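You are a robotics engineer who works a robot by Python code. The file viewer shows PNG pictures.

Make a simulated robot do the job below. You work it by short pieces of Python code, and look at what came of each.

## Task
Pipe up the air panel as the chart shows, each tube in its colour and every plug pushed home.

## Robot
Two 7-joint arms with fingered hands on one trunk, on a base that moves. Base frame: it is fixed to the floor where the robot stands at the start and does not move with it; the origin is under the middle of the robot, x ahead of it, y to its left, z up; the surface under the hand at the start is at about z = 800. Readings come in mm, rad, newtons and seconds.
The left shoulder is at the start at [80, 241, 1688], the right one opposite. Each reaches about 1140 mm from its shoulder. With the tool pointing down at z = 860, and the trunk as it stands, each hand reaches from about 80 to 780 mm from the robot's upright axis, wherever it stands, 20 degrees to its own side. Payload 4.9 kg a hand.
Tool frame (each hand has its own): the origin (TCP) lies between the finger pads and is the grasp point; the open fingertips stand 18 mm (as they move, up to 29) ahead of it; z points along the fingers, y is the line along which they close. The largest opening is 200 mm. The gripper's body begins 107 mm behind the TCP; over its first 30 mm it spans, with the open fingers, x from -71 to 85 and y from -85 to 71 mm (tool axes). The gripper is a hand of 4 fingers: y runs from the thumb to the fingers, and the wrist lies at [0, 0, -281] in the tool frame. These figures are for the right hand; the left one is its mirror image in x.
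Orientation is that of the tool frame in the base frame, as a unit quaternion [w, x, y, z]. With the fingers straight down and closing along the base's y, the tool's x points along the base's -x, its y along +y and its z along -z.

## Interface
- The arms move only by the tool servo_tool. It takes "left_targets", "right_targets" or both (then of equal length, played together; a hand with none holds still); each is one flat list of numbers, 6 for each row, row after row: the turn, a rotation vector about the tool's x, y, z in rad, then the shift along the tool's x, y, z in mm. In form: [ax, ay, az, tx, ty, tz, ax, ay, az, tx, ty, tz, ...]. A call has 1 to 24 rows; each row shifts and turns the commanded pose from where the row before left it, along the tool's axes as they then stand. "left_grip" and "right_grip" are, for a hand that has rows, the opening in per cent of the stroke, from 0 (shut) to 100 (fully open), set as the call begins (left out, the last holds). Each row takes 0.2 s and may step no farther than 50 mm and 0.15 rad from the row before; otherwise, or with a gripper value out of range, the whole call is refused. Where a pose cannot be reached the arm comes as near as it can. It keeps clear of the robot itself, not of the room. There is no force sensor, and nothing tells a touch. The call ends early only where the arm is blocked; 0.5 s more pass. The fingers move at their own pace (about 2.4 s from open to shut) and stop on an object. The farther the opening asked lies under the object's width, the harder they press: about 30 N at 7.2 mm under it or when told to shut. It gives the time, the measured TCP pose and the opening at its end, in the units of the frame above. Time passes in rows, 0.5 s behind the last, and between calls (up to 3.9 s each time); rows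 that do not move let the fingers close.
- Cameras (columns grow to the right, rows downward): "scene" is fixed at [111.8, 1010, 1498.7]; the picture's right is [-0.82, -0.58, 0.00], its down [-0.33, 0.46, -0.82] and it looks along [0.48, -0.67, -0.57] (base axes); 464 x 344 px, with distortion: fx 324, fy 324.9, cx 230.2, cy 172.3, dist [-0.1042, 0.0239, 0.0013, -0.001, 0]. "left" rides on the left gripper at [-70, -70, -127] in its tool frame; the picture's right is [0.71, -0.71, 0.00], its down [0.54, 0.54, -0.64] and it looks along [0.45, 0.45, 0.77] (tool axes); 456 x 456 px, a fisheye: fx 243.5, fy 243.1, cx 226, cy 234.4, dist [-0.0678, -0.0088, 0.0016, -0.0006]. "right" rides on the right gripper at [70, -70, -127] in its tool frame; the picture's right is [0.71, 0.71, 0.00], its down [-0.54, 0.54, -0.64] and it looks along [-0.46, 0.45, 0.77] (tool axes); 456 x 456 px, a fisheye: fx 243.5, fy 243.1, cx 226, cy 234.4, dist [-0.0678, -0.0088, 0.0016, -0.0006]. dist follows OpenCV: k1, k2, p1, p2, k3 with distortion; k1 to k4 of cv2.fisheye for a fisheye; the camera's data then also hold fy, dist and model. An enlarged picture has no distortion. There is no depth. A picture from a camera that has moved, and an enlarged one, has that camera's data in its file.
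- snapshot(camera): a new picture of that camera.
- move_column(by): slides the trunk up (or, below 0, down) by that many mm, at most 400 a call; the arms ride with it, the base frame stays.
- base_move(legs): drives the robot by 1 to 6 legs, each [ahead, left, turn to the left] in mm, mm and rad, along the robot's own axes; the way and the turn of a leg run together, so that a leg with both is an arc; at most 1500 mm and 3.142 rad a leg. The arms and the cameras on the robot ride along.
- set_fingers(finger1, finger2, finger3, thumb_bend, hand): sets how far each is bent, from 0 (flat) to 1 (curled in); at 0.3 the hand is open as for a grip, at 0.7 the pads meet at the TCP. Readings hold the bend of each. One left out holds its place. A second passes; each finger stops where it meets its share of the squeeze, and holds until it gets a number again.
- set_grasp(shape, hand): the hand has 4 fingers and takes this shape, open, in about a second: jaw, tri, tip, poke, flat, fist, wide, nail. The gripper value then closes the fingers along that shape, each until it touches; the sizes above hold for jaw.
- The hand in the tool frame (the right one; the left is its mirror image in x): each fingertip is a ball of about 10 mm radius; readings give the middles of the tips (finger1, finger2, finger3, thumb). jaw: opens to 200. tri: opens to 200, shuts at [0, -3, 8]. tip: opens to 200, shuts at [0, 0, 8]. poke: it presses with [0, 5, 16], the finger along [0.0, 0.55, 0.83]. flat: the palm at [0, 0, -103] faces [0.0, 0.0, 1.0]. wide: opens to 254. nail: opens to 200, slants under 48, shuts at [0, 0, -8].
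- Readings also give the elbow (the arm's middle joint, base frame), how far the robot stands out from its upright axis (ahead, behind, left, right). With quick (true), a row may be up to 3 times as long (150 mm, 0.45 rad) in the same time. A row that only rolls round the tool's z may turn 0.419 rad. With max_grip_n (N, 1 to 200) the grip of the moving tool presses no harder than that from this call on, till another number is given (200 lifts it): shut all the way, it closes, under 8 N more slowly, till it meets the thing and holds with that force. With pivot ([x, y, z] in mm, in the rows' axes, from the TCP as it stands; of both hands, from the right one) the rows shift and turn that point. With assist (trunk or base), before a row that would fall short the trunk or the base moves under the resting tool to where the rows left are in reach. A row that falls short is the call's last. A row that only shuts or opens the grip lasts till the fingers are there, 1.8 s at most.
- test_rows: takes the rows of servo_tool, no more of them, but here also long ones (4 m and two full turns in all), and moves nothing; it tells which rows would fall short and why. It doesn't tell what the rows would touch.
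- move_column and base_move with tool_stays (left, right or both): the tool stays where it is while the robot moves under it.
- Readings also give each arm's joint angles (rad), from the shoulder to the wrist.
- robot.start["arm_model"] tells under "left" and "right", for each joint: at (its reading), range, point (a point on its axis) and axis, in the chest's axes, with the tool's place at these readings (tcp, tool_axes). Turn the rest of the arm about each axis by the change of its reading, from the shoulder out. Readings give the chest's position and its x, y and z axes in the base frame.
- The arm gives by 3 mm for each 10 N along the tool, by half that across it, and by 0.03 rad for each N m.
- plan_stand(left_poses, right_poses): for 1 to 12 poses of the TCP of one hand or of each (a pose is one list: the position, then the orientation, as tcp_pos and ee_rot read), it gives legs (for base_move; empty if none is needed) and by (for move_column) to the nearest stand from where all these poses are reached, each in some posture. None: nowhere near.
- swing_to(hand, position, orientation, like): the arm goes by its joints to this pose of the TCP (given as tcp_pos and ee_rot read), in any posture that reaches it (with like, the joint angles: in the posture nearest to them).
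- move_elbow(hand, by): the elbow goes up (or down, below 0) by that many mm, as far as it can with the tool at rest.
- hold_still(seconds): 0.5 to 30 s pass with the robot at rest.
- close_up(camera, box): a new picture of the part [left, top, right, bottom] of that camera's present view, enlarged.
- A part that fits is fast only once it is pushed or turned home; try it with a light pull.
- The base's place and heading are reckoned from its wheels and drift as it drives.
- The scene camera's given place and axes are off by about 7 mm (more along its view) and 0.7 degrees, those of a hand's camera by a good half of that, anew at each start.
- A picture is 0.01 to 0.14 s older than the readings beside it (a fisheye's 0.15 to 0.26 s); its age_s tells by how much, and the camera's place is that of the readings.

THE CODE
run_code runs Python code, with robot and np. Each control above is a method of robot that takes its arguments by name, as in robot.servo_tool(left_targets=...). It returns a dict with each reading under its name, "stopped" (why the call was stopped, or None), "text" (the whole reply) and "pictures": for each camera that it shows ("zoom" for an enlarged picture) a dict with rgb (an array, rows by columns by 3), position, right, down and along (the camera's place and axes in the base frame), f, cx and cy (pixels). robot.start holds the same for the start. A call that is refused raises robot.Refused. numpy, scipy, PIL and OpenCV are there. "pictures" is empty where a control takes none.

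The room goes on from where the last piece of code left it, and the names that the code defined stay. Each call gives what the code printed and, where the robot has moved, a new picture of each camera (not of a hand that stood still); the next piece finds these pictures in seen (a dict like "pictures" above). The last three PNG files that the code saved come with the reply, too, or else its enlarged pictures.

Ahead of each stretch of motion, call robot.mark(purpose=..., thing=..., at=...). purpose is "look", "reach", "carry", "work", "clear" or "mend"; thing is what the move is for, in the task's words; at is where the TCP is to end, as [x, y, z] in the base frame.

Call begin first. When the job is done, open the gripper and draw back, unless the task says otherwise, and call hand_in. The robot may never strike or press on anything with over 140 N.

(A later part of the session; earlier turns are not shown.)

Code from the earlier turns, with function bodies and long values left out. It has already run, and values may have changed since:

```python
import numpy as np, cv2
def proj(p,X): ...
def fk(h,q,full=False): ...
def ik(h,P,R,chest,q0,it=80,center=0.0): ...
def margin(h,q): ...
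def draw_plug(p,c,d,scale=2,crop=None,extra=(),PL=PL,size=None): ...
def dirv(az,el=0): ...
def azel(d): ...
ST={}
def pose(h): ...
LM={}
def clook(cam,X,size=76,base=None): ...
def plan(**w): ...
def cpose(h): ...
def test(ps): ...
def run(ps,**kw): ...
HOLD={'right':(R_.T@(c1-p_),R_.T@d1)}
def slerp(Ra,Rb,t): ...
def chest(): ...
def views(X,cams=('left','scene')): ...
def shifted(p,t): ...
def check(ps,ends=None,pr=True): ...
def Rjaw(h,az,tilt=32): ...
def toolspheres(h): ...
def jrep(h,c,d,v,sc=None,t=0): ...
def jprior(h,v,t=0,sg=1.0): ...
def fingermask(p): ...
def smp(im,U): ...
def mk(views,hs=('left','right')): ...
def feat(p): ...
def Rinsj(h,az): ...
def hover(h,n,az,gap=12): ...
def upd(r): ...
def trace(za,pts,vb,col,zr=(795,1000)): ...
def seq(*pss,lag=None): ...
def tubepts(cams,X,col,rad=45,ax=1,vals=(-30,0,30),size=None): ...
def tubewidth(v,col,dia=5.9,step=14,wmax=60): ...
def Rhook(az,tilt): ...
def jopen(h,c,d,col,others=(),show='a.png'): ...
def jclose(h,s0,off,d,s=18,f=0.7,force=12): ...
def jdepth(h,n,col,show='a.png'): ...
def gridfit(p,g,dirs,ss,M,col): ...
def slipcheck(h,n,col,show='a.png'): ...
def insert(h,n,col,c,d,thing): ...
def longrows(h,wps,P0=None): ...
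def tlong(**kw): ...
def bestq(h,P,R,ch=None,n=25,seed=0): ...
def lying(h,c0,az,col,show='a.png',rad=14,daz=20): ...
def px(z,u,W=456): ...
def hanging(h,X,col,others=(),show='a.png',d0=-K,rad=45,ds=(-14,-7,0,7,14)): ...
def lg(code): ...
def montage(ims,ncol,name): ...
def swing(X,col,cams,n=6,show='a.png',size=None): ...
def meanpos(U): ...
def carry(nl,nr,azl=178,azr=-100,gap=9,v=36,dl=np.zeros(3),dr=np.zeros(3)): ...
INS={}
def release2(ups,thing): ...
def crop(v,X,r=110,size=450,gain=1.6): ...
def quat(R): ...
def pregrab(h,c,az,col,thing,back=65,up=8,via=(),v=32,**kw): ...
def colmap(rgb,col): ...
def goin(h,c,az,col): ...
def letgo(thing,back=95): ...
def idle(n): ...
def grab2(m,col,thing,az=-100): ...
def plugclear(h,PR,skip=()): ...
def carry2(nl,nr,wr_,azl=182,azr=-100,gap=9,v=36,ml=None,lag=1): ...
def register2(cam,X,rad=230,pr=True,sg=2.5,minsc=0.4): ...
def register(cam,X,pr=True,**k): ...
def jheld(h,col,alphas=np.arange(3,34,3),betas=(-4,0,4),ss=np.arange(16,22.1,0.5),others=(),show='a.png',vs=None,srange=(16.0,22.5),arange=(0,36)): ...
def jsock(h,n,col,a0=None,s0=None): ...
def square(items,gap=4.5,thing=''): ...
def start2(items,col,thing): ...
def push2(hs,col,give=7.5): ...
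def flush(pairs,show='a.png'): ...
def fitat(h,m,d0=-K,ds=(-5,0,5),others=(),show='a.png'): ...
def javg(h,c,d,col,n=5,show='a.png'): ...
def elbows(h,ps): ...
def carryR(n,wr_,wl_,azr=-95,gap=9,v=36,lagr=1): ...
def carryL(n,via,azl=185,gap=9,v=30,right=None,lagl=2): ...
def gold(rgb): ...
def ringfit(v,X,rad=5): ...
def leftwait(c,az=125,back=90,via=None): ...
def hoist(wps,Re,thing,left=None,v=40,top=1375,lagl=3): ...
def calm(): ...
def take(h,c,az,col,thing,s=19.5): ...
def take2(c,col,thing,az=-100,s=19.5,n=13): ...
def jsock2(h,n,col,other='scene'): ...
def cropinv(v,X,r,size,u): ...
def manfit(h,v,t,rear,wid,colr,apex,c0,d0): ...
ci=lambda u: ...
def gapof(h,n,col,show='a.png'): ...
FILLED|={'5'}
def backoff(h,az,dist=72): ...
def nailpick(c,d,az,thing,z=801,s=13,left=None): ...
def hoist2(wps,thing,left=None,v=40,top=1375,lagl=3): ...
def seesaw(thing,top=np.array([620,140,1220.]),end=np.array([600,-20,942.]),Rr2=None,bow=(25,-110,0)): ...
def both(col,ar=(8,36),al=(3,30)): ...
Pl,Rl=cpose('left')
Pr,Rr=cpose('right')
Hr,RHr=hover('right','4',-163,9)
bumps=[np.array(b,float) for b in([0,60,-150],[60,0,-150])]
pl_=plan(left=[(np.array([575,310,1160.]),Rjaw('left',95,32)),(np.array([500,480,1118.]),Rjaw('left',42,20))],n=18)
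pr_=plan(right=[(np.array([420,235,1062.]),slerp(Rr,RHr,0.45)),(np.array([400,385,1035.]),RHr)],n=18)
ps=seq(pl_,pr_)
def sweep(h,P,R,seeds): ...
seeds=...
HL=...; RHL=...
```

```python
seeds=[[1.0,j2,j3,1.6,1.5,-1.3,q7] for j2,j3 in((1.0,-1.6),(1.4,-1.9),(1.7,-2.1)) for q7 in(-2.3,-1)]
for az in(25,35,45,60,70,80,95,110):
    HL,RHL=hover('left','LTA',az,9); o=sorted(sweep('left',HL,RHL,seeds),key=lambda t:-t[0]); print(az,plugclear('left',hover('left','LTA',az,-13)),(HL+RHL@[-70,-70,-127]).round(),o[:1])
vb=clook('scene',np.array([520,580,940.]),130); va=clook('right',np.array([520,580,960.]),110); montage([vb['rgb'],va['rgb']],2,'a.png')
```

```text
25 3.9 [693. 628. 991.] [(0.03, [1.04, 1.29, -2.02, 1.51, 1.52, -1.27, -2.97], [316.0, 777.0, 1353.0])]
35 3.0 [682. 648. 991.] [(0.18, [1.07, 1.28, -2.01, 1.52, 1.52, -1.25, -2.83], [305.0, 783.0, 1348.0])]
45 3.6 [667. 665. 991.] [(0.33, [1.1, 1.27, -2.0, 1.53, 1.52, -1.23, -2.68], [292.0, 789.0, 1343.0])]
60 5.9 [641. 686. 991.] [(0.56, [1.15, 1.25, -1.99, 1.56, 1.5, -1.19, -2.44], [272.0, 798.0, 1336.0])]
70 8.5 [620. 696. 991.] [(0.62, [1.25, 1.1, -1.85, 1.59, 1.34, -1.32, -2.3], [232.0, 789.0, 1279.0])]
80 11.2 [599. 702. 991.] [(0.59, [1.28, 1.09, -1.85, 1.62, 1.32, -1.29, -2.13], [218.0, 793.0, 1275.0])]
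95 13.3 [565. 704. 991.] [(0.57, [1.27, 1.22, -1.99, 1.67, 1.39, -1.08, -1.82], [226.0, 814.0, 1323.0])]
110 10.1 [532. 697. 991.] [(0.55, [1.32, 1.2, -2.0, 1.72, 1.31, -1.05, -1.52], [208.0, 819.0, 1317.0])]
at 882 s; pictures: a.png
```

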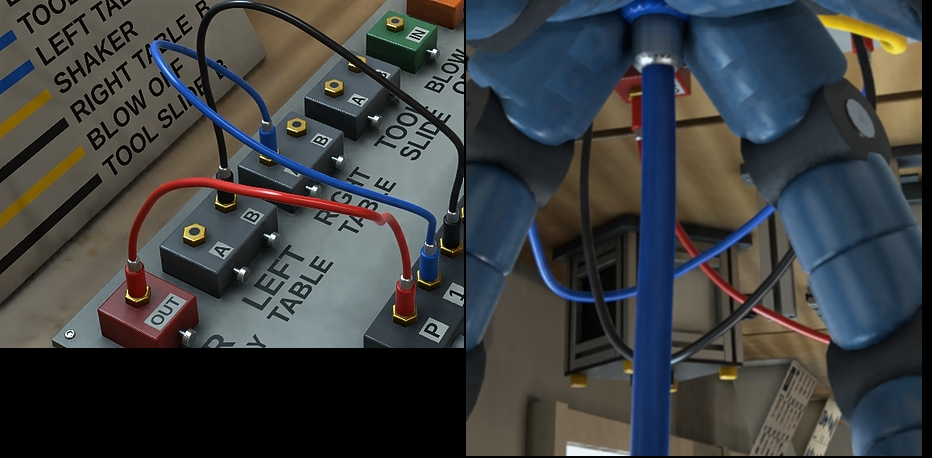

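```python
robot.mark(purpose='carry',thing='blue tube to port 4',at=Hr.tolist())
upd(robot.move_elbow(hand='left',by=-210)); print(ST['left_joint angles'],ST['left_elbow'],(pose('left')[0]-cpose('left')[0]).round(1))
pl_=plan(left=[(np.array([575,310,1160.]),Rjaw('left',98,32)),(np.array([500,480,1118.]),Rjaw('left',48,20))],n=17)
pr_=plan(right=[(np.array([420,235,1062.]),slerp(Rr,RHr,0.45)),(np.array([400,385,1035.]),RHr)],n=17)
ps=seq(pl_,pr_); print(test(ps)); print(elbows('left',ps))
HL,RHL=hover('left','LTA',65,9)
r=tlong(left=[(np.array([575,310,1160.]),Rjaw('left',98,32)),(np.array([500,480,1118.]),Rjaw('left',48,20)),(np.array([490,470,1160.]),Rjaw('left',55,28)),(np.array([590,590,1050.]),RHL),(HL,RHL),(HL-[0,0,22],RHL),(HL+[30,55,30],RHL),(HL+[40,55,220],RHL),(np.array([600,250,1120.]),Rjaw('left',110,30))])
```

```text
[0.778, 1.155, -1.557, 2.278, 0.768, -1.157, -0.134] [390.4, 690.7, 1309.8] [ 1.  -1.2  0.2]
every row is in reach
(array([ 1.21,  1.48, -1.77,  2.03,  1.76, -1.4 , -2.29]), array([ 264.,  831., 1446.]))
every row is in reach
left fingertips at the last pose, as now bent (base frame): [[588.0, 251.0, 1109.0], [594.0, 233.0, 1118.0], [612.0, 241.0, 1119.0], [606.0, 257.0, 1109.0]]
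at 884 s; pictures: scene
```

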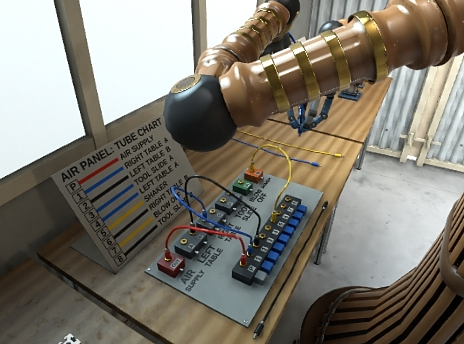

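```python
run(ps); print(ST['right_fingertips'],ST['right_gripper_width'])
z1=robot.close_up(camera='scene',box=[170,40,340,230])['pictures']['zoom']; montage([cv2.resize(z1['rgb'],None,fx=1.4,fy=1.4)],1,'a.png')
```

```text
left at [ 499.6  478.  1116.8] err [-0.4 -2.  -1.2] [ 2. -0.  1.] q [1.213, 1.463, -1.749, 2.063, 1.733, -1.426, -2.262] t 888.9
right at [ 396.9  385.8 1035. ] err [-3.1  0.8  0. ] [3. 7. 6.] q [0.113, 0.737, -1.602, 2.136, 0.333, -1.892, 0.63] t 888.9
[[11.3, -0.5, 2.5], [3.9, 16.2, 6.5], [-15.9, -4.0, 5.6], [0.0, -12.3, 4.5]] 21.7
at 889 s; pictures: scene, right, left, a.png
```

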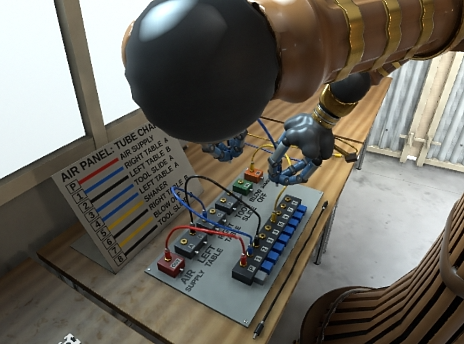

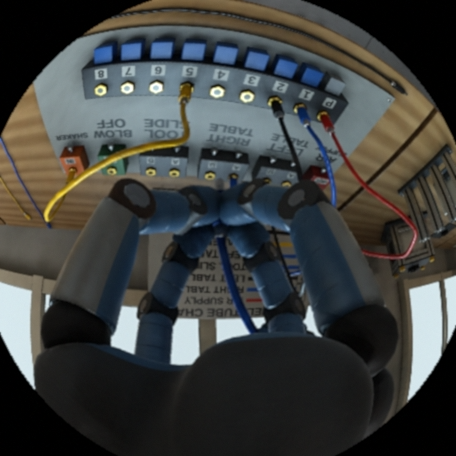

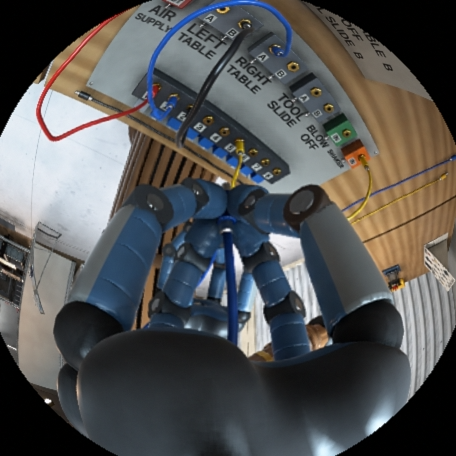

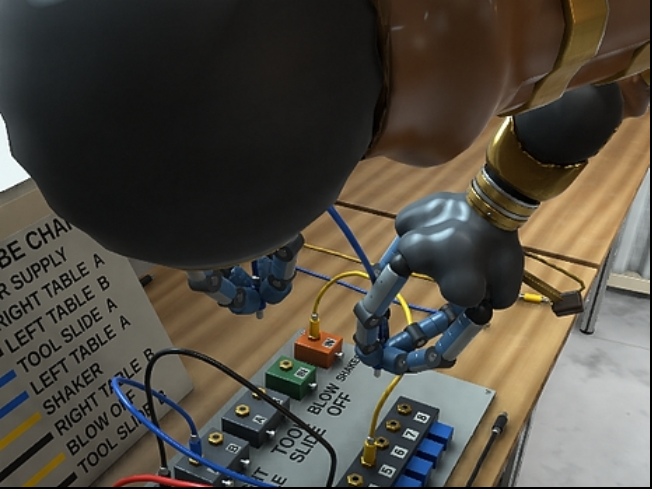

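```python
cB,dB=jheld('left','blue',arange=(3,30),show='b.png'); HL,RHL=hover('left','LTA',65,9); Pl,Rl=cpose('left'); Pr,Rr=cpose('right')
pl_=plan(left=[(np.array([575,570,1105.]),slerp(Rl,RHL,0.6)),(HL+[42,36,125],RHL),(HL+[30,26,45],RHL),(HL+[5,4,16],RHL),(HL,RHL)],v=28)
pr_=plan(right=[(np.array([440,405,1055.]),Rr)],n=6)
ps=seq(pl_,pr_); t=test(ps); print(len(ps['left'][0]),t); check(ps)
print([int(np.linalg.norm(a+Ra@bumps[0]-b)) for a,Ra,b in zip(*ps['left'],ps['right'][0])])
```

```text
[(1375, 13, 19.7), (1366, 13, 19.7), (1322, 13, 19.3), (1050, 9, 22.2), (946, 15, 18.9), (928, 14, 18.9), (848, 9, 22.1)]
left plug [ 492.7  473.4 1089.6] (-131.7, -82.9) 1375 | tool [-3.5 -2.4 27. ] [-0.15 -0.16  0.98] alpha 12.7 toward -135 | s 19.5 xy [-0.5  0.7]
16 every row is in reach
row, L-R, L-tube, R-tube, chord
0 76 | 1 85 | 2 100 | 3 114 | 4 125 | 5 132 | 6 142 | 7 156 | 8 169 | 9 175 | 10 179 | 11 179 | 12 174 | 13 156 | 14 147 | 15 147
[282, 287, 293, 297, 299, 299, 299, 297, 291, 280, 268, 255, 243, 220, 207, 204]
at 889 s; pictures: scene, b.png
```

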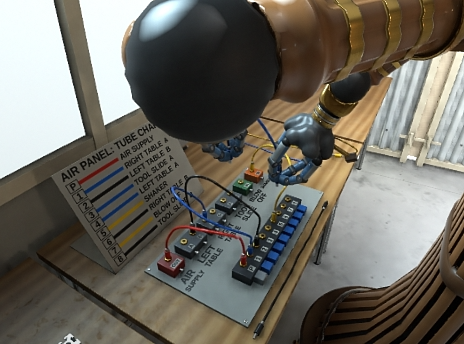

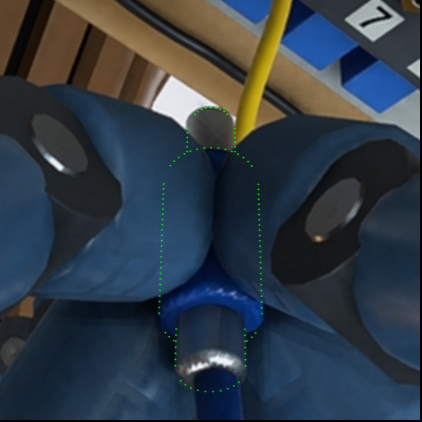

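```python
ps=seq(pl_,plan(right=[(np.array([455,415,1062.]),Rr)],n=6)); t=test(ps); assert t.startswith('every')
robot.mark(purpose='carry',thing='blue tube to left table A',at=HL.tolist())
run(ps)
cB,dB,iB=jsock('left','LTA','blue'); z1=robot.close_up(camera='scene',box=[120,100,320,290])['pictures']['zoom']; montage([iB,cv2.resize(z1['rgb'],None,fx=1.3,fy=1.3)],2,'a.png')
```

```text
left at [576.8 573.9 892. ] err [ 0.9 -1.9 -1.5] [ 1. -0. -5.] q [1.187, 1.244, -1.979, 1.632, 1.431, -1.183, -2.3] t 892.5
right at [ 452.8  415.3 1059.7] err [-2.2  0.3 -2.3] [3. 7. 6.] q [0.033, 0.817, -1.464, 2.026, 0.426, -1.855, 0.581] t 892.5
reg left [-0.6 -1.2  0.8] sd [0.5 1.1 1.5] [('LTA', 0.53, 0.0), ('TSA', 0.59, 0.3)]
[(989, 17, 19.0), (982, 14, 20.2), (917, 14, 20.4), (886, 13, 21.1), (799, 10, 21.0), (749, 15, 20.1), (618, 1, 17.6)]
left plug [573.4 573.6 865.9] (67.0, -86.2) 989 | tool [-4.1 -2.8 25.6] [-0.2  -0.2   0.96] alpha 16.5 toward -135 | s 18.4 xy [-0.4  0.9]
tip-hole [-0.   1.2  7.8] (67.0, -86.2)
at 893 s; pictures: scene, right, left, a.png
```

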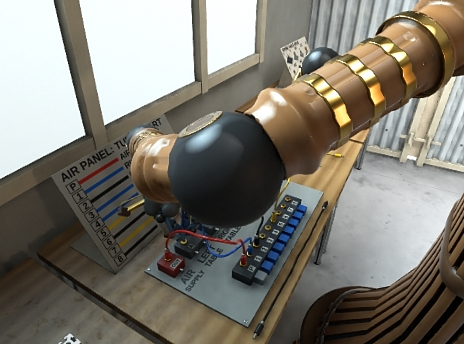

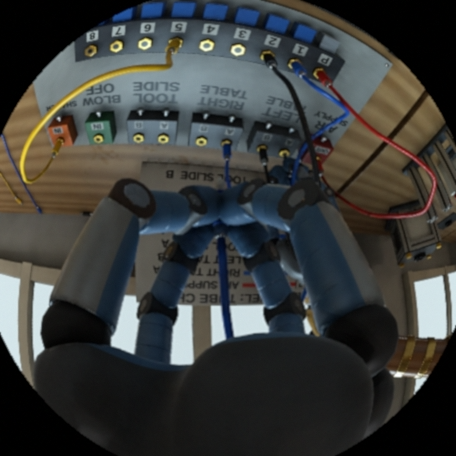

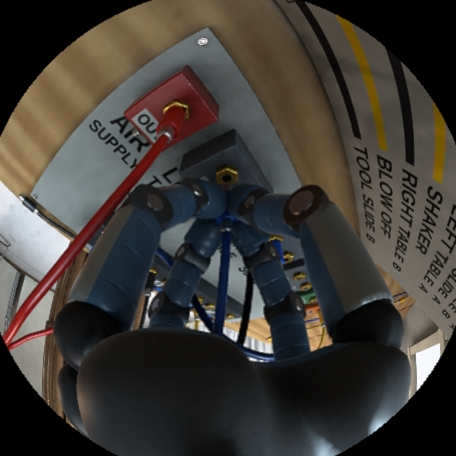

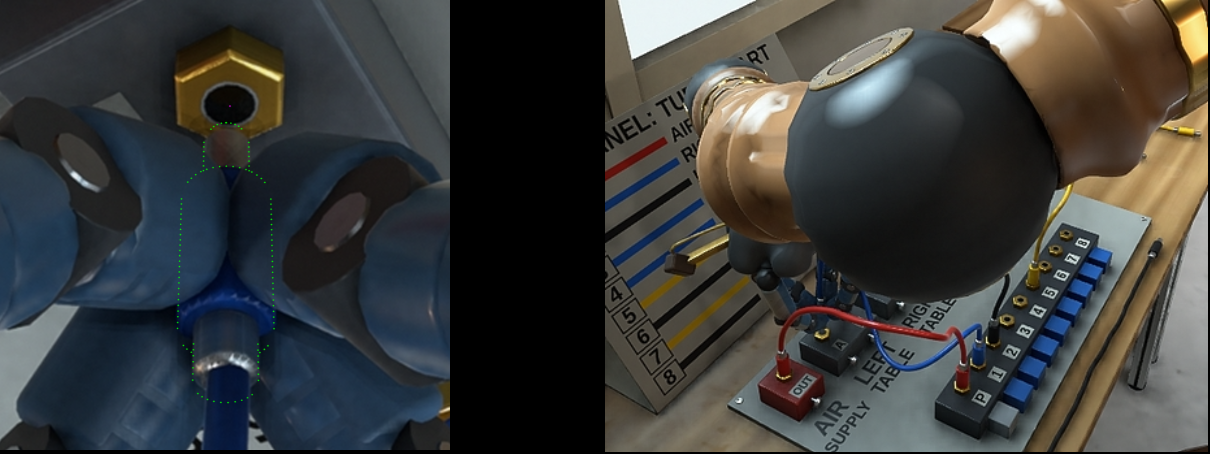

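```python
cB,dB,iB=jsock('left','LTA','blue',a0=11.3); v=clook('scene',LM['LTA']+[0,0,12],60)
z2=robot.close_up(camera='right',box=[215,150,355,340])['pictures']['zoom']
montage([iB,draw_plug(v,cB,dB,3,26,size=450,extra=[LM['LTA']]),z2['rgb']],3,'a.png')
```

```text
reg left [-0.6 -1.2  0.8] sd [0.5 1.1 1.5] [('LTA', 0.53, 0.0), ('TSA', 0.6, 0.3)]
[(984, 15, 20.1), (938, 14, 20.3), (922, 15, 20.3), (896, 13, 21.1), (821, 10, 20.8), (798, 10, 20.7), (649, 1, 17.7)]
left plug [573.1 573.1 864.8] (68.1, -88.1) 984 | tool [-3.8 -2.6 26.8] [-0.18 -0.18  0.97] alpha 14.6 toward -135 | s 19.4 xy [-0.4  0.9]
tip-hole [-0.5  0.2  6.7] (68.1, -88.1)
at 893 s; pictures: a.png
```

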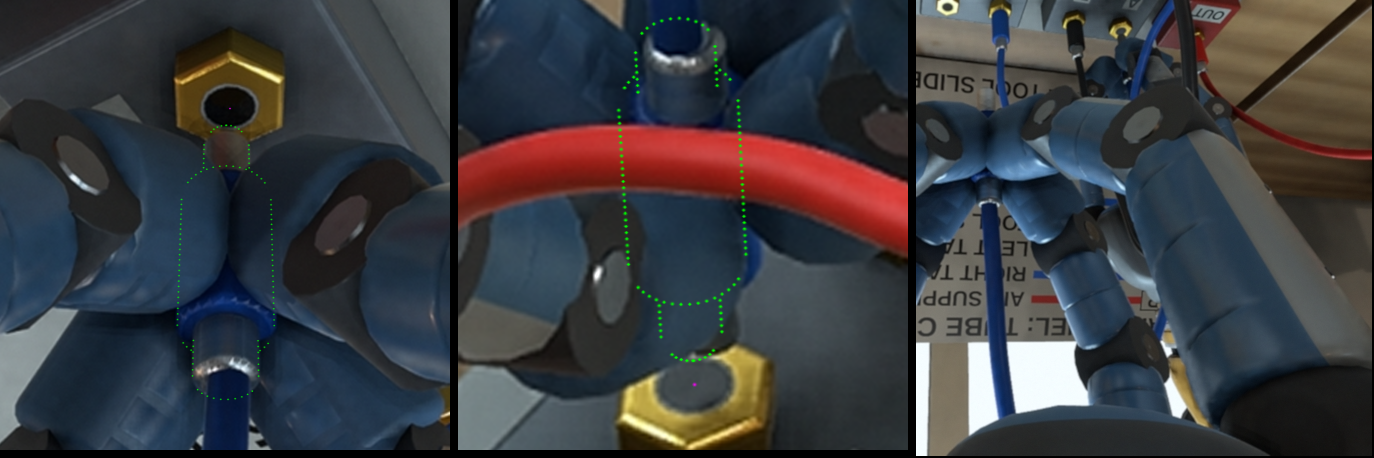

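```python
if start2([('left','LTA',cB+[-0.9,-1.3,-0.5],dB)],'blue','blue tube plug into left table A'): push2(('left',),'blue',give=8)
```

```text
left at [577.2 578.4 881. ] err [-0.6  0.3 -0.2] [-0. -0. -3.] q [1.189, 1.223, -1.974, 1.587, 1.457, -1.182, -2.353] t 894.0
left no-slip tip-hole [-0.   1.  -2.2] slip 0.5 give 1.3
left NOT IN
at 894 s; pictures: scene, left, b.png
```

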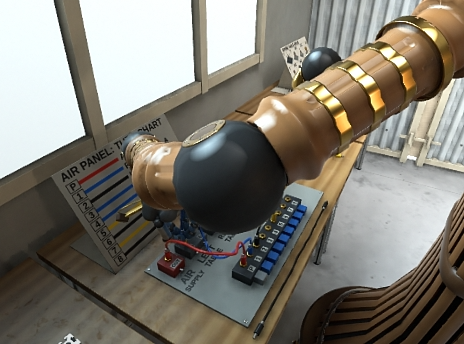

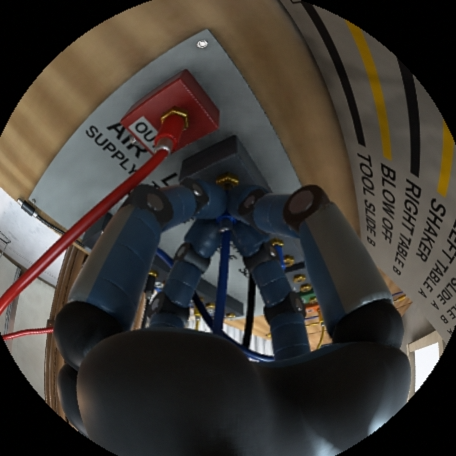

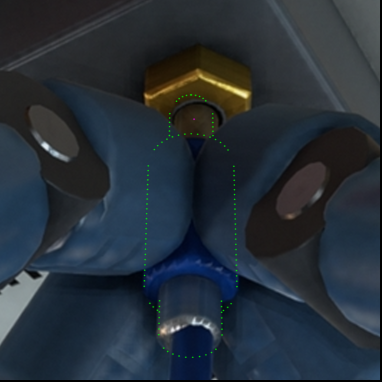

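```python
push2(('left',),'blue',give=9)
```

```text
left at [578.  578.  870.4] err [ 0.2 -0.1  5.2] [ 3.  0. -3.] q [1.18, 1.206, -1.979, 1.56, 1.449, -1.175, -2.365] t 895.6
left gap if no slip -1.4 give 6.7
at 896 s; pictures: scene, left, a.png
```

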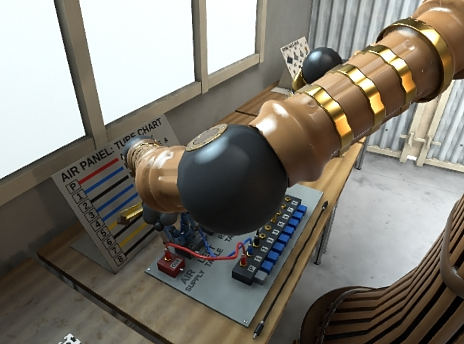

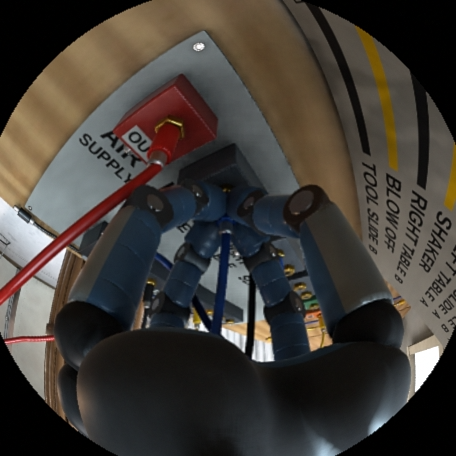

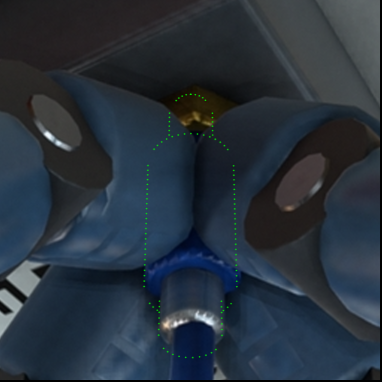

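```python
release2({'left':INS['left'][-1]+1.5},'blue tube plug in left table A'); FILLED|={'LTA'}
flush([('left','LTA'),('scene','LTA')],'b.png')
Pr,Rr=cpose('right'); robot.mark(purpose='look',thing='blue tube at the left hand',at=[440,405,1040])
ps=plan(right=[(np.array([440,405,1040.]),Rinsj('right',-138))],n=4); print(test(ps)); run(ps)
z2=robot.close_up(camera='right',box=[140,170,320,350])['pictures']['zoom']; montage([z2['rgb']],1,'a.png')
```

```text
left at [577.6 577.9 870.9] err [-0.2 -0.2 -2.5] [ 6.  0. -4.] q [1.183, 1.208, -1.977, 1.569, 1.445, -1.178, -2.36] t 896.4
left at [578.3 577.  872.7] err [ 0.5 -1.1 -0.7] [ 1.  1. -5.] q [1.183, 1.208, -1.977, 1.569, 1.449, -1.178, -2.363] t 897.7
every row is in reach
right at [ 436.2  406.  1038.1] err [-3.8  1.  -1.9] [ 1. -1.  6.] q [0.222, 0.85, -1.627, 2.1, 0.525, -1.607, 0.213] t 899.0
at 899 s; pictures: scene, right, left, b.png, a.png
```

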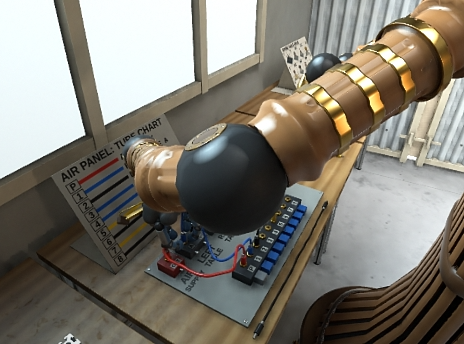

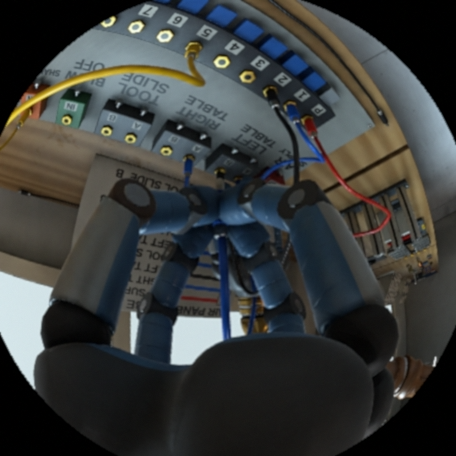

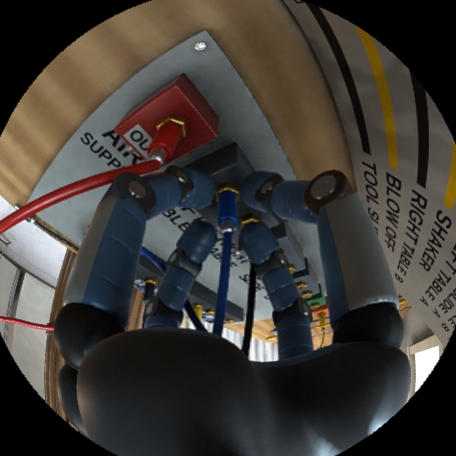

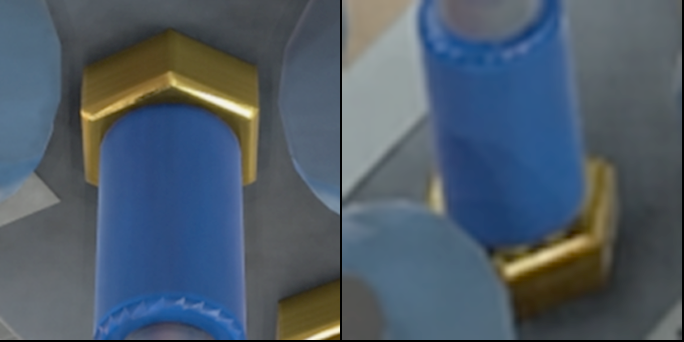

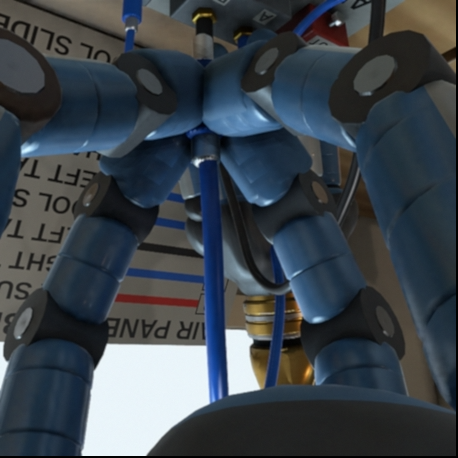

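```python
Pl,Rl=cpose('left'); e=dirv(55)
pl_=plan(left=[(Pl+2*e+[0,0,33],Rl),(Pl+35*e+[0,0,45],Rl),(Pl+70*e+[0,0,75],Rl),(Pl+85*e+[0,0,150],Rl)],v=22)
cA,dA=jheld('right','blue',arange=(8,36),show='b.png'); Hr,RHr=hover('right','4',-163,9)
pr_=plan(right=[(Hr+[4,5,90],slerp(cpose('right')[1],RHr,0.8)),(Hr+[0,0,25],RHr),(Hr,RHr)],v=24)
ps=seq(pl_,pr_,lag=[0,6]); t=test(ps); print(len(ps['left'][0]),t,plugclear('right',hover('right','4',-163,-13))); assert t.startswith('every')
robot.mark(purpose='carry',thing='blue tube to port 4',at=Hr.tolist())
run(ps)
cA,dA,iA=jsock('right','4','blue'); z1=robot.close_up(camera='scene',box=[130,130,320,300])['pictures']['zoom']; montage([iA,cv2.resize(z1['rgb'],None,fx=1.3,fy=1.3)],2,'a.png')
```

```text
[(879, 26, 20.1), (865, 27, 19.6), (865, 27, 19.6), (848, 27, 19.6), (813, 28, 19.6), (812, 28, 19.6), (442, 20, 22.9)]
right plug [ 439.3  406.1 1013.9] (-68.5, -88.9) 879 | tool [ 5.2 -7.3 22.8] [ 0.28 -0.34  0.9 ] alpha 26.2 toward -51 | s 16.5 xy [ 0.7 -1.6]
15 every row is in reach 2.8
left at [ 625.5  647.4 1022.9] err [-1.1 -0.3 -0.5] [ 2. -1. -2.] q [1.196, 1.393, -1.805, 1.552, 1.648, -1.353, -2.457] t 902.3
right at [409.1 394.5 890.2] err [-2.   3.8 -0.5] [-3. -1. -1.] q [0.23, 0.618, -1.794, 1.894, 0.161, -1.581, 0.602] t 902.3
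reg right [ 3.6 -0.  -1.2] sd [0.5 0.2 0.4] [('3', 0.72, 0.2), ('4', 0.9, 0.1), ('6', 0.85, 0.0), ('7', 0.84, 0.1), ('8', 0.64, 0.1), ('TSA', 0.43, 0.8)]
[(435, 16, 15.9), (422, 16, 15.9), (422, 15, 15.5), (402, 26, 21.0), (394, 15, 14.8), (362, 25, 21.0), (357, 26, 20.8)]
right plug [415.  400.3 871.3] (55.9, -75.9) 435 | tool [ 4.8 -0.1 19.4] [ 0.26 -0.11  0.96] alpha 16.3 toward -22 | s 11.9 xy [1.7 1.2]
tip-hole [ 0.  12.  15.6] (55.9, -75.9)
at 902 s; pictures: scene, right, left, b.png, a.png
```

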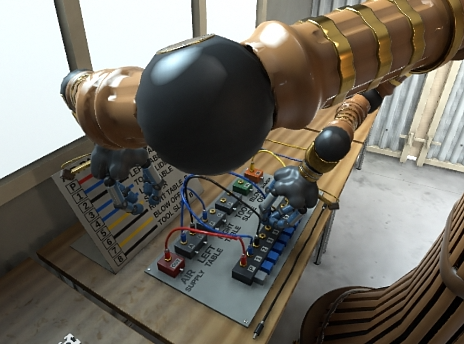

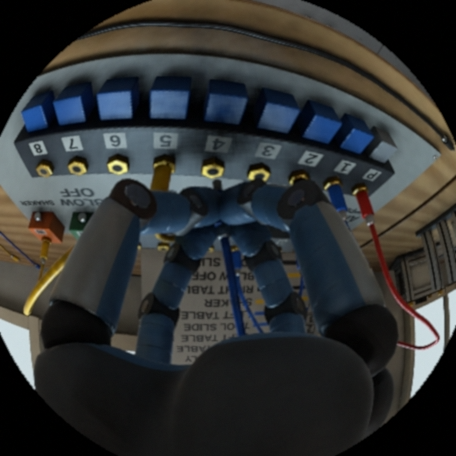

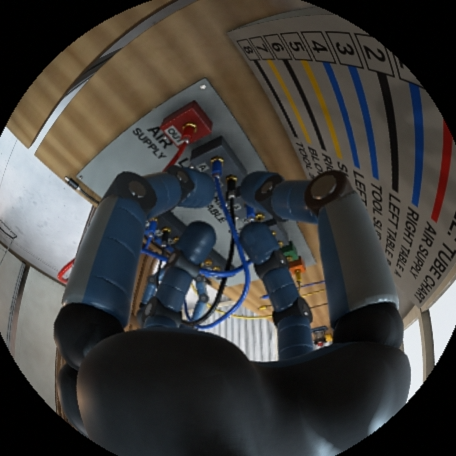

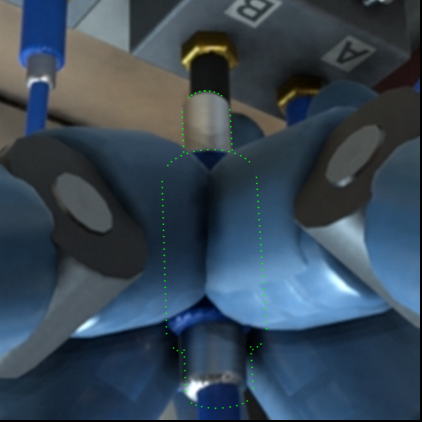

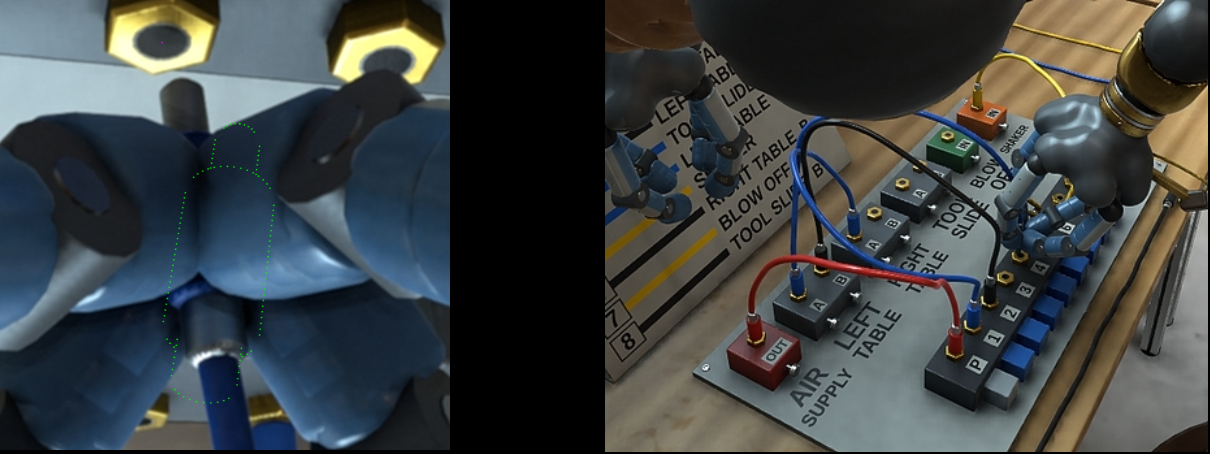

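```python
def jsock(h,n,col,a0=None,s0=None,betas=(-10,-5,0,5,10)):
    t=register(h,LM[n]); vs=views(LM[n]+[0,0,20],(h,)); ct,dt=HOLD[h]; zt=np.mean([f[2] for f in ST[h+'_fingertips']])
    a0=np.degrees(np.arccos(dt[2])) if a0 is None else a0; s0=(ct[2]-zt)/dt[2] if s0 is None else s0
    c,d=jheld(h,col,alphas=a0+np.arange(-8,3.1,2.5),betas=betas,ss=s0+np.arange(-2,2.6,0.75),vs=vs,show=None,srange=(s0-2,s0+3),arange=(a0-12,a0+4)); c=c-t
    print('tip-hole',(c+13*d-LM[n]).round(1),azel(d)); return c,d,draw_plug(shifted(vs[0],t),c,d,3,34,size=450,extra=[LM[n]])
cA,dA,iA=jsock('right','4','blue',a0=27,s0=20,betas=(-12,-8,-4,4,8,12)); montage([iA],1,'a.png'); print(ST['right_fingertips'])
```

```text
reg right [ 3.7 -0.1 -1.2] sd [0.5 0.2 0.4] [('3', 0.72, 0.2), ('4', 0.87, 0.1), ('6', 0.84, 0.1), ('7', 0.84, 0.1), ('8', 0.65, 0.1), ('TSA', 0.42, 0.8)]
[(1115, 22, 22.8), (1011, 26, 20.8), (1010, 26, 20.8), (1005, 26, 20.8), (971, 26, 20.7), (965, 26, 20.7), (540, 21, 23.4)]
right plug [415.9 394.7 864. ] (-28.2, -82.1) 1115 | tool [ 3.2 -7.  25.4] [ 0.14 -0.35  0.93] alpha 22.0 toward -68 | s 18.7 xy [ 0.6 -0.6]
tip-hole [0.7 2.9 8.1] (-28.2, -82.1)
[[11.8, -0.8, 2.6], [5.1, 16.3, 5.9], [-16.1, -1.4, 5.5], [-0.1, -10.4, 2.8]]
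at 902 s; pictures: a.png
```

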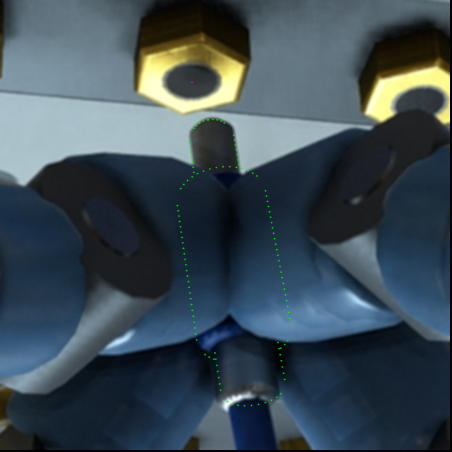

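```python
def jsock(h,n,col,a0=None,s0=None,betas=(-10,-5,0,5,10),da=(-12,4),ds=(-2,3)):
    t=register(h,LM[n]); vs=views(LM[n]+[0,0,20],(h,)); ct,dt=HOLD[h]; zt=np.mean([f[2] for f in ST[h+'_fingertips']])
    a0=np.degrees(np.arccos(dt[2])) if a0 is None else a0; s0=(ct[2]-zt)/dt[2] if s0 is None else s0
    c,d=jheld(h,col,alphas=a0+np.arange(max(-8,da[0]),3.1,2.5),betas=betas,ss=s0+np.arange(-2,2.6,0.75),vs=vs,show=None,srange=(s0+ds[0],s0+ds[1]),arange=(a0+da[0],a0+da[1])); c=c-t
    print('tip-hole',(c+13*d-LM[n]).round(1),azel(d)); return c,d,draw_plug(shifted(vs[0],t),c,d,3,34,size=450,extra=[LM[n]])
cA,dA,i0=jsock('right','4','blue',a0=26,s0=20.5,betas=(-12,-8,-4,4,8,12),da=(-2.5,4),ds=(-2,1.5))
square([('right','4',cA,dA)],gap=5)
cA,dA,iA=jsock('right','4','blue',betas=(-12,-8,-4,4,8,12),da=(-3,4),ds=(-2,1.3)); v=clook('scene',LM['4']+[0,0,12],60)
montage([i0,iA,draw_plug(v,cA,dA,3,26,size=450,extra=[LM['4']])],3,'a.png')
```

```text
reg right [ 3.7 -0.  -1.2] sd [0.5 0.2 0.4] [('3', 0.72, 0.2), ('4', 0.88, 0.1), ('6', 0.71, 0.1), ('7', 0.84, 0.1), ('8', 0.65, 0.1), ('TSA', 0.43, 0.7)]
[(1019, 26, 20.9), (1009, 26, 20.8), (1003, 26, 20.8), (990, 26, 20.7), (954, 26, 20.7), (952, 26, 20.7), (943, 26, 20.7)]
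right plug [414.3 394.2 865.8] (-58.2, -83.9) 1019 | tool [ 3.8 -7.5 23. ] [ 0.18 -0.4   0.9 ] alpha 25.8 toward -65 | s 16.7 xy [ 0.7 -0.9]
tip-hole [-1.7  2.1  9.8] (-58.2, -83.9)
right at [412.  387.1 884.5] err [-2.9  1.8 -1.4] [-7.  4.  6.] q [0.354, 0.611, -1.845, 1.922, 0.208, -1.47, 0.579] t 903.3
reg right [1.9 0.5 0.5] sd [0.4 0.2 0.4] [('3', 0.62, 0.1), ('4', 0.64, 0.1), ('6', 0.5, 0.3), ('7', 0.82, 0.1), ('8', 0.69, 0.1), ('RTB', 0.49, 0.9)]
[(1056, 25, 21.3), (1054, 25, 21.3), (1034, 26, 21.0), (1024, 26, 20.9), (995, 27, 20.8), (962, 26, 20.7), (898, 28, 20.3)]
right plug [416.2 389.4 860.3] (-7.0, -89.8) 1056 | tool [ 3.5 -7.5 23.7] [ 0.18 -0.39  0.9 ] alpha 25.3 toward -65 | s 17.3 xy [ 0.4 -0.8]
tip-hole [ 1.2 -2.1  2.5] (-7.0, -89.8)
at 903 s; pictures: scene, right, a.png
```

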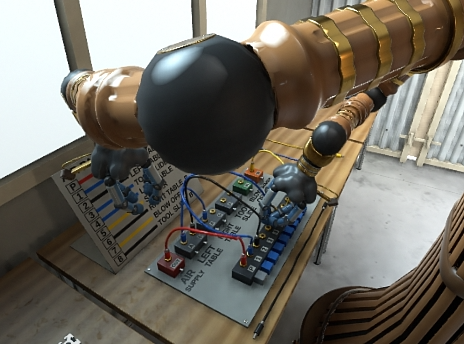

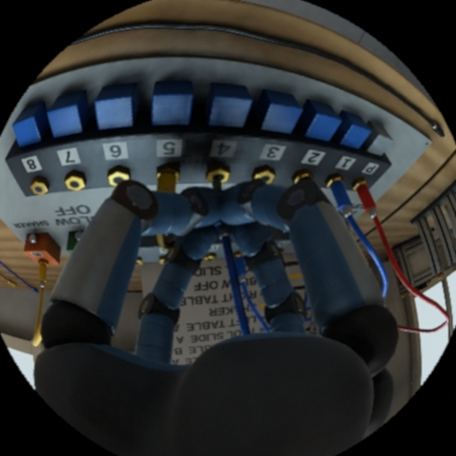

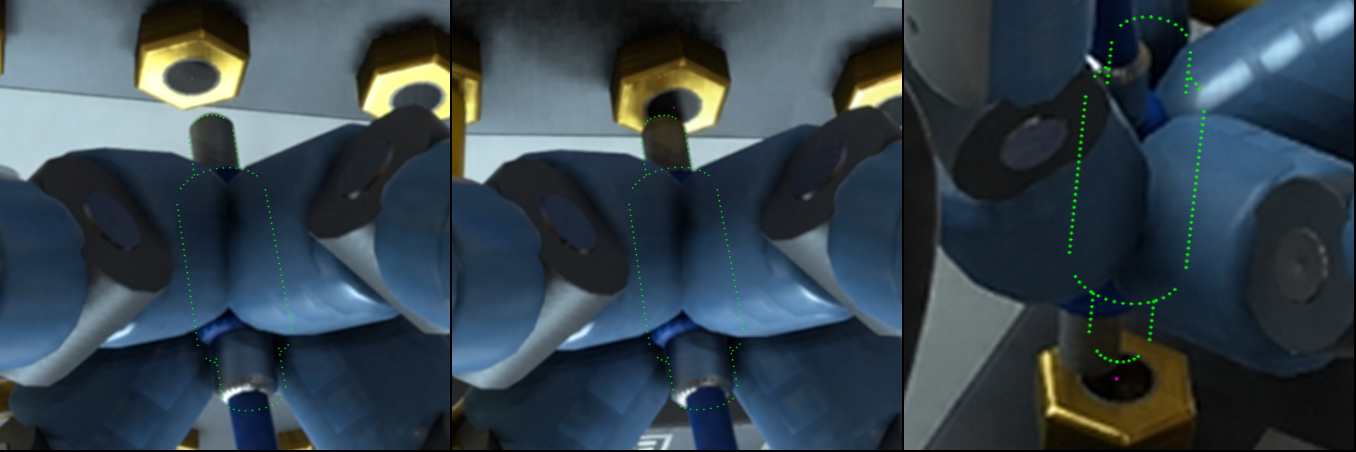

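```python
tA=register('right',LM['4'],pr=False); vr=shifted(views(LM['4']+[0,0,20],('right',))[0],tA); vs_=clook('scene',LM['4']+[0,0,12],60)
w=(cA-vr['position']); w/=np.linalg.norm(w)
for dl in(3.3,3.8,4.3): print(dl,(proj(vs_,cA+dl*w+12*dA)-proj(vs_,cA+12*dA))*450/(2*26*vs_['f']/np.linalg.norm(cA-vs_['position'])))
c2=cA+3.9*w; print('tip-hole',(c2+13*dA-LM['4']).round(1))
montage([draw_plug(vr,c2,dA,3,34,size=450,extra=[LM['4']]),draw_plug(vs_,c2,dA,3,26,size=450,extra=[LM['4']])],2,'a.png')
```

```text
3.3 [-24.73042821   7.83118026]
3.8 [-28.47006935   9.01538151]
4.3 [-32.20776919  10.19896802]
tip-hole [ 4.2 -0.9  0.3]
at 903 s; pictures: a.png
```

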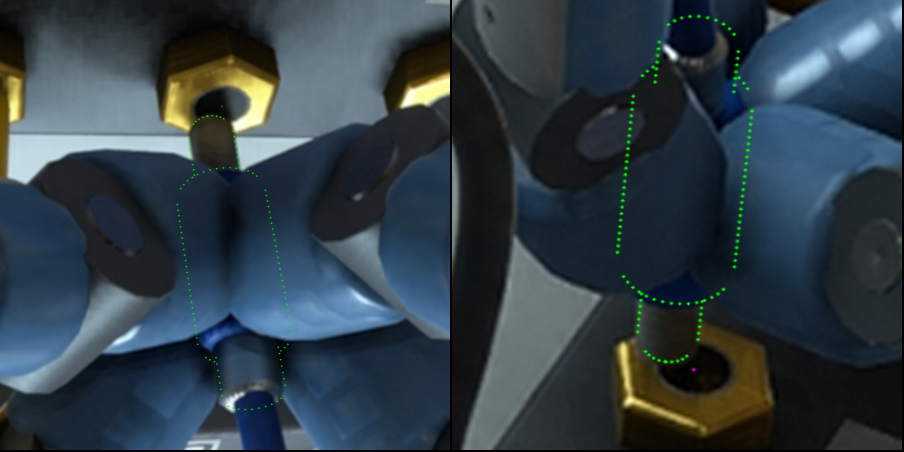

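```python
HOLD['right']=jrep('right',c2+tA,dA,shifted(vr,-tA))
ok=start2([('right','4',c2,dA)],'blue','blue tube plug into port 4')
z=clook('scene',LM['4']+[0,0,10],60); montage([crop(z,LM['4']+[0,0,8],r=70,size=400,gain=1.4)],1,'c.png')
if ok: push2(('right',),'blue',give=8)
```

```text
right plug [419.2 390.6 858.1] (-7.0, -89.8) None | tool [ 2.  -6.1 27. ] [ 0.18 -0.39  0.9 ] alpha 25.3 toward -65 | s 21.0 xy [-1.7  2. ]
right at [409.9 388.7 880. ] err [-0.9  2.5  0.4] [-1.  2.  9.] q [0.365, 0.606, -1.859, 1.918, 0.202, -1.454, 0.579] t 904.7
right no-slip tip-hole [ 1.3 -0.7 -4.2] slip -1.5 give 1.8
right at [407.2 387.7 869. ] err [-3.6  1.5  4.4] [ 2. -2. 11.] q [0.367, 0.606, -1.874, 1.899, 0.195, -1.429, 0.59] t 906.2
right gap if no slip -1.5 give 5.8
at 906 s; pictures: scene, right, b.png, c.png, a.png
```

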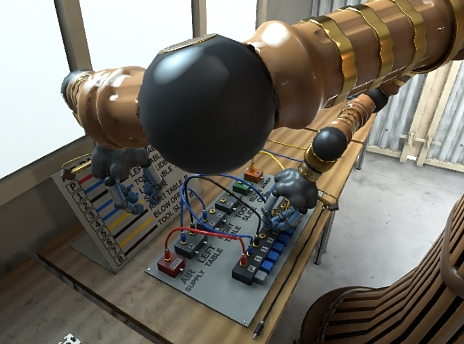

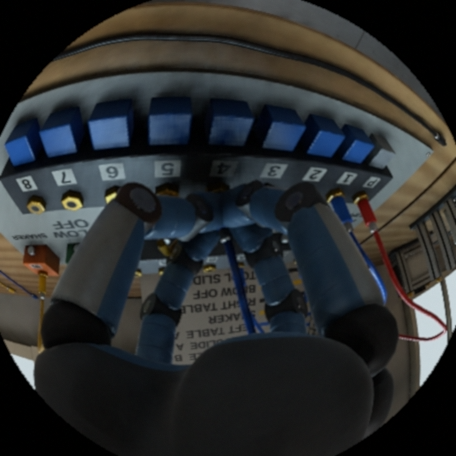

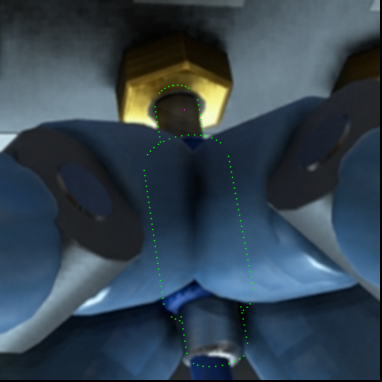

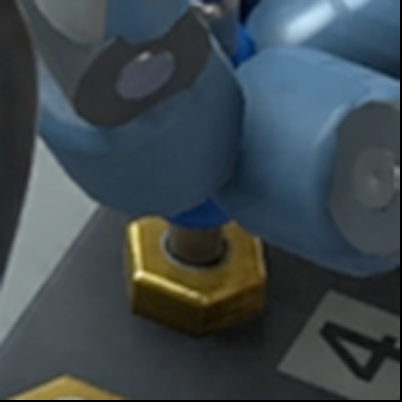

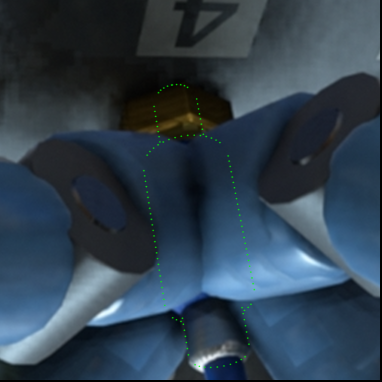

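```python
import inspect
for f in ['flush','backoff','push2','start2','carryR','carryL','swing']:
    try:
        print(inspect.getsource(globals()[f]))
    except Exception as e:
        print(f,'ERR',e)
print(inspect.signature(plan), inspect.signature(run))
print(pose('right'),cpose('right')[0],pose('left')[0],HOLD)
```

```text
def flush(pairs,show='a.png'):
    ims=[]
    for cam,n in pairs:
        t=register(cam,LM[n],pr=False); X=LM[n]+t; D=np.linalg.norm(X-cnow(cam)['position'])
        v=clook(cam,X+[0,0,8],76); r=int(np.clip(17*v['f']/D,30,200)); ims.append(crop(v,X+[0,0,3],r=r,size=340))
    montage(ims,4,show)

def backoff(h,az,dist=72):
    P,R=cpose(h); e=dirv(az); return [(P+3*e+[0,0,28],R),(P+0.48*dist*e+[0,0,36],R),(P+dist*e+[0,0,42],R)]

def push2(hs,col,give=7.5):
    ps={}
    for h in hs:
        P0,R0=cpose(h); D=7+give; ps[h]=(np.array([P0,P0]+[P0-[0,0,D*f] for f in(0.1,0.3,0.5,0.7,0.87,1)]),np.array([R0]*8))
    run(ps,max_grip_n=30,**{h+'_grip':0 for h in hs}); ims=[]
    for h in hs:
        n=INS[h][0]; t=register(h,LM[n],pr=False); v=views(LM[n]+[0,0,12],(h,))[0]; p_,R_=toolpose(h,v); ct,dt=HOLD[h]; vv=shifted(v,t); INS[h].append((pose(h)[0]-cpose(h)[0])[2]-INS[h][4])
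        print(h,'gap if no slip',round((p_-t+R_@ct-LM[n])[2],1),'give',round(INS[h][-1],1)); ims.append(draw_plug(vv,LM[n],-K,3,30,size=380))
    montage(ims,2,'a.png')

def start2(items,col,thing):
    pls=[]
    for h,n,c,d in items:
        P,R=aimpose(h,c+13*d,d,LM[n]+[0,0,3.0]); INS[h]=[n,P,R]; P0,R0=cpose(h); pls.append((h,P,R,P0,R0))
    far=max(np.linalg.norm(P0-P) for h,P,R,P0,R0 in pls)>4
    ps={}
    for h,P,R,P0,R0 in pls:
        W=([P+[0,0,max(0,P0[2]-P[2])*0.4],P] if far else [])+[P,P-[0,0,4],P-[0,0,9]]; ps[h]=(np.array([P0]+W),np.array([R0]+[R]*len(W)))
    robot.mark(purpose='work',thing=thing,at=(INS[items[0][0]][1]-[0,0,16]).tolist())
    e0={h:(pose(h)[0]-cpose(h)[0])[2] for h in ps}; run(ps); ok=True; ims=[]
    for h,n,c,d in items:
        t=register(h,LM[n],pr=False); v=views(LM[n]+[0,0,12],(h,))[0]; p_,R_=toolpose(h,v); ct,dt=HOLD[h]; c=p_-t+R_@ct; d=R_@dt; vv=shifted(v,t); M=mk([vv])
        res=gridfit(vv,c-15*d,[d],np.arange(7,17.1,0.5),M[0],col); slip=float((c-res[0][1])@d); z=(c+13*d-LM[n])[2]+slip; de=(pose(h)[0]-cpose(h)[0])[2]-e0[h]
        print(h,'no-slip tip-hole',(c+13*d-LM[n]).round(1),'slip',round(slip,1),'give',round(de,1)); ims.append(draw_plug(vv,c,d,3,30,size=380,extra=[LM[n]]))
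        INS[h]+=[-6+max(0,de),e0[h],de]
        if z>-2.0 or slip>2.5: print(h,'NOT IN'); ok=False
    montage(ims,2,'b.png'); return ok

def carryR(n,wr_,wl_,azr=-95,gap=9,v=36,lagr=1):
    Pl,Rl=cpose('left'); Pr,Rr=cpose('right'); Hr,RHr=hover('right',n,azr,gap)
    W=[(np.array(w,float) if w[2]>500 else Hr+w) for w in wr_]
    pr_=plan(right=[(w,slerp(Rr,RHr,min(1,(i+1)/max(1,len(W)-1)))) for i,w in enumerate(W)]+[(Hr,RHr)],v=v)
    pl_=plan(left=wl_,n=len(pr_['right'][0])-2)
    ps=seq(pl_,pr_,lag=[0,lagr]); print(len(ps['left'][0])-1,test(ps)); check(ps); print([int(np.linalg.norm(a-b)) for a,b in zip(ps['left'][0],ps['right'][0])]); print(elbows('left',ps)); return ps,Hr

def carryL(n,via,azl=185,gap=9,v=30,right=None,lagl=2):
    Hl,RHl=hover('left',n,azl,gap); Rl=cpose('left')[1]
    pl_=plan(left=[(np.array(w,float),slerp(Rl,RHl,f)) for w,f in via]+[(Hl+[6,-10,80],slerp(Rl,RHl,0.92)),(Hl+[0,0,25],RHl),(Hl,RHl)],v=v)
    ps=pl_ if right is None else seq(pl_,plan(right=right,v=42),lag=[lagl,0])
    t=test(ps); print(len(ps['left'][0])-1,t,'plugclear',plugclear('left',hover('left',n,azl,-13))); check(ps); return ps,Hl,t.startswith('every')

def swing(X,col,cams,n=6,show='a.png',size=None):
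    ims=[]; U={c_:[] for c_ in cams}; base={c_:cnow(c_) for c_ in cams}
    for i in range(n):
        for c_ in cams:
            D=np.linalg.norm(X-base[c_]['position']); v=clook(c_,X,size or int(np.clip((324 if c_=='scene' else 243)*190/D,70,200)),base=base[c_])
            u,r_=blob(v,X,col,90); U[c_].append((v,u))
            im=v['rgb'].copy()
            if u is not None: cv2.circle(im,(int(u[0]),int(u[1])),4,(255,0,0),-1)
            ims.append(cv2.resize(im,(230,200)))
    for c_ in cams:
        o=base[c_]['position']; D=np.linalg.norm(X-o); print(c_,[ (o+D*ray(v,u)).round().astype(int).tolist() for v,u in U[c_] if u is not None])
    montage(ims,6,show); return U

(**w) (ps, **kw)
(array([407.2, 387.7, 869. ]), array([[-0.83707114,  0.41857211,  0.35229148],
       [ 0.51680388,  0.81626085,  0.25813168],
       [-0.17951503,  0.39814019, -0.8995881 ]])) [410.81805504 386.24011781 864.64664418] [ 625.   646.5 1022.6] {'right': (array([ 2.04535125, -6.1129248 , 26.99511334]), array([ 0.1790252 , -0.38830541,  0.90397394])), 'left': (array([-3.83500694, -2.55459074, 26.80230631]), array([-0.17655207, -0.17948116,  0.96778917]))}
at 906 s; pictures: none, as the robot has not moved
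```

```python
flush([('right','4'),('scene','4'),('scene','5')])
```

```text
at 906 s; pictures: a.png
```

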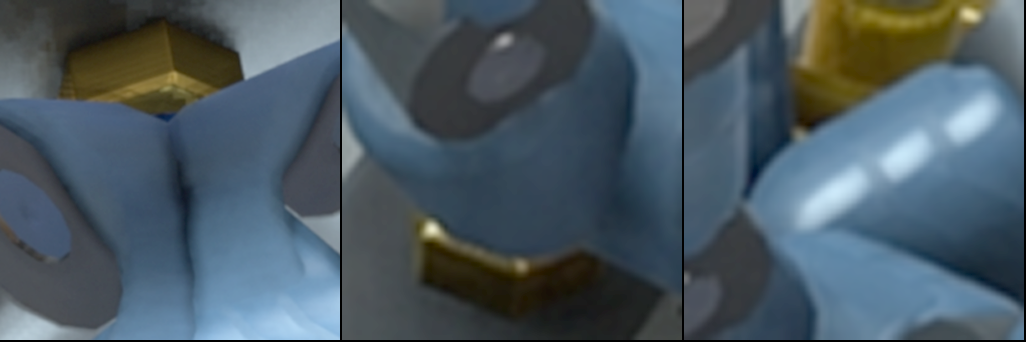

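```python
thing='blue tube 4-LTA'
release2({'right':INS['right'][-1]+1.5},thing)
flush([('right','4'),('scene','4'),('right','5')])
print(pose('right')[0],ST['right_fingertips'])
```

```text
right at [406.7 387.3 871. ] err [-4.1  1.1 -0.9] [-1.  4.  9.] q [0.363, 0.606, -1.869, 1.902, 0.199, -1.438, 0.586] t 907.0
right at [406.7 387.2 870.6] err [-4.1  1.  -1.3] [-1.  0.  4.] q [0.363, 0.604, -1.871, 1.901, 0.195, -1.438, 0.59] t 908.2
[406.7 387.2 870.6] [[24.8, -0.1, 7.5], [1.1, 25.8, 7.8], [-27.0, 0.9, 7.9], [-0.6, -27.4, 9.1]]
at 908 s; pictures: scene, right, a.png
```

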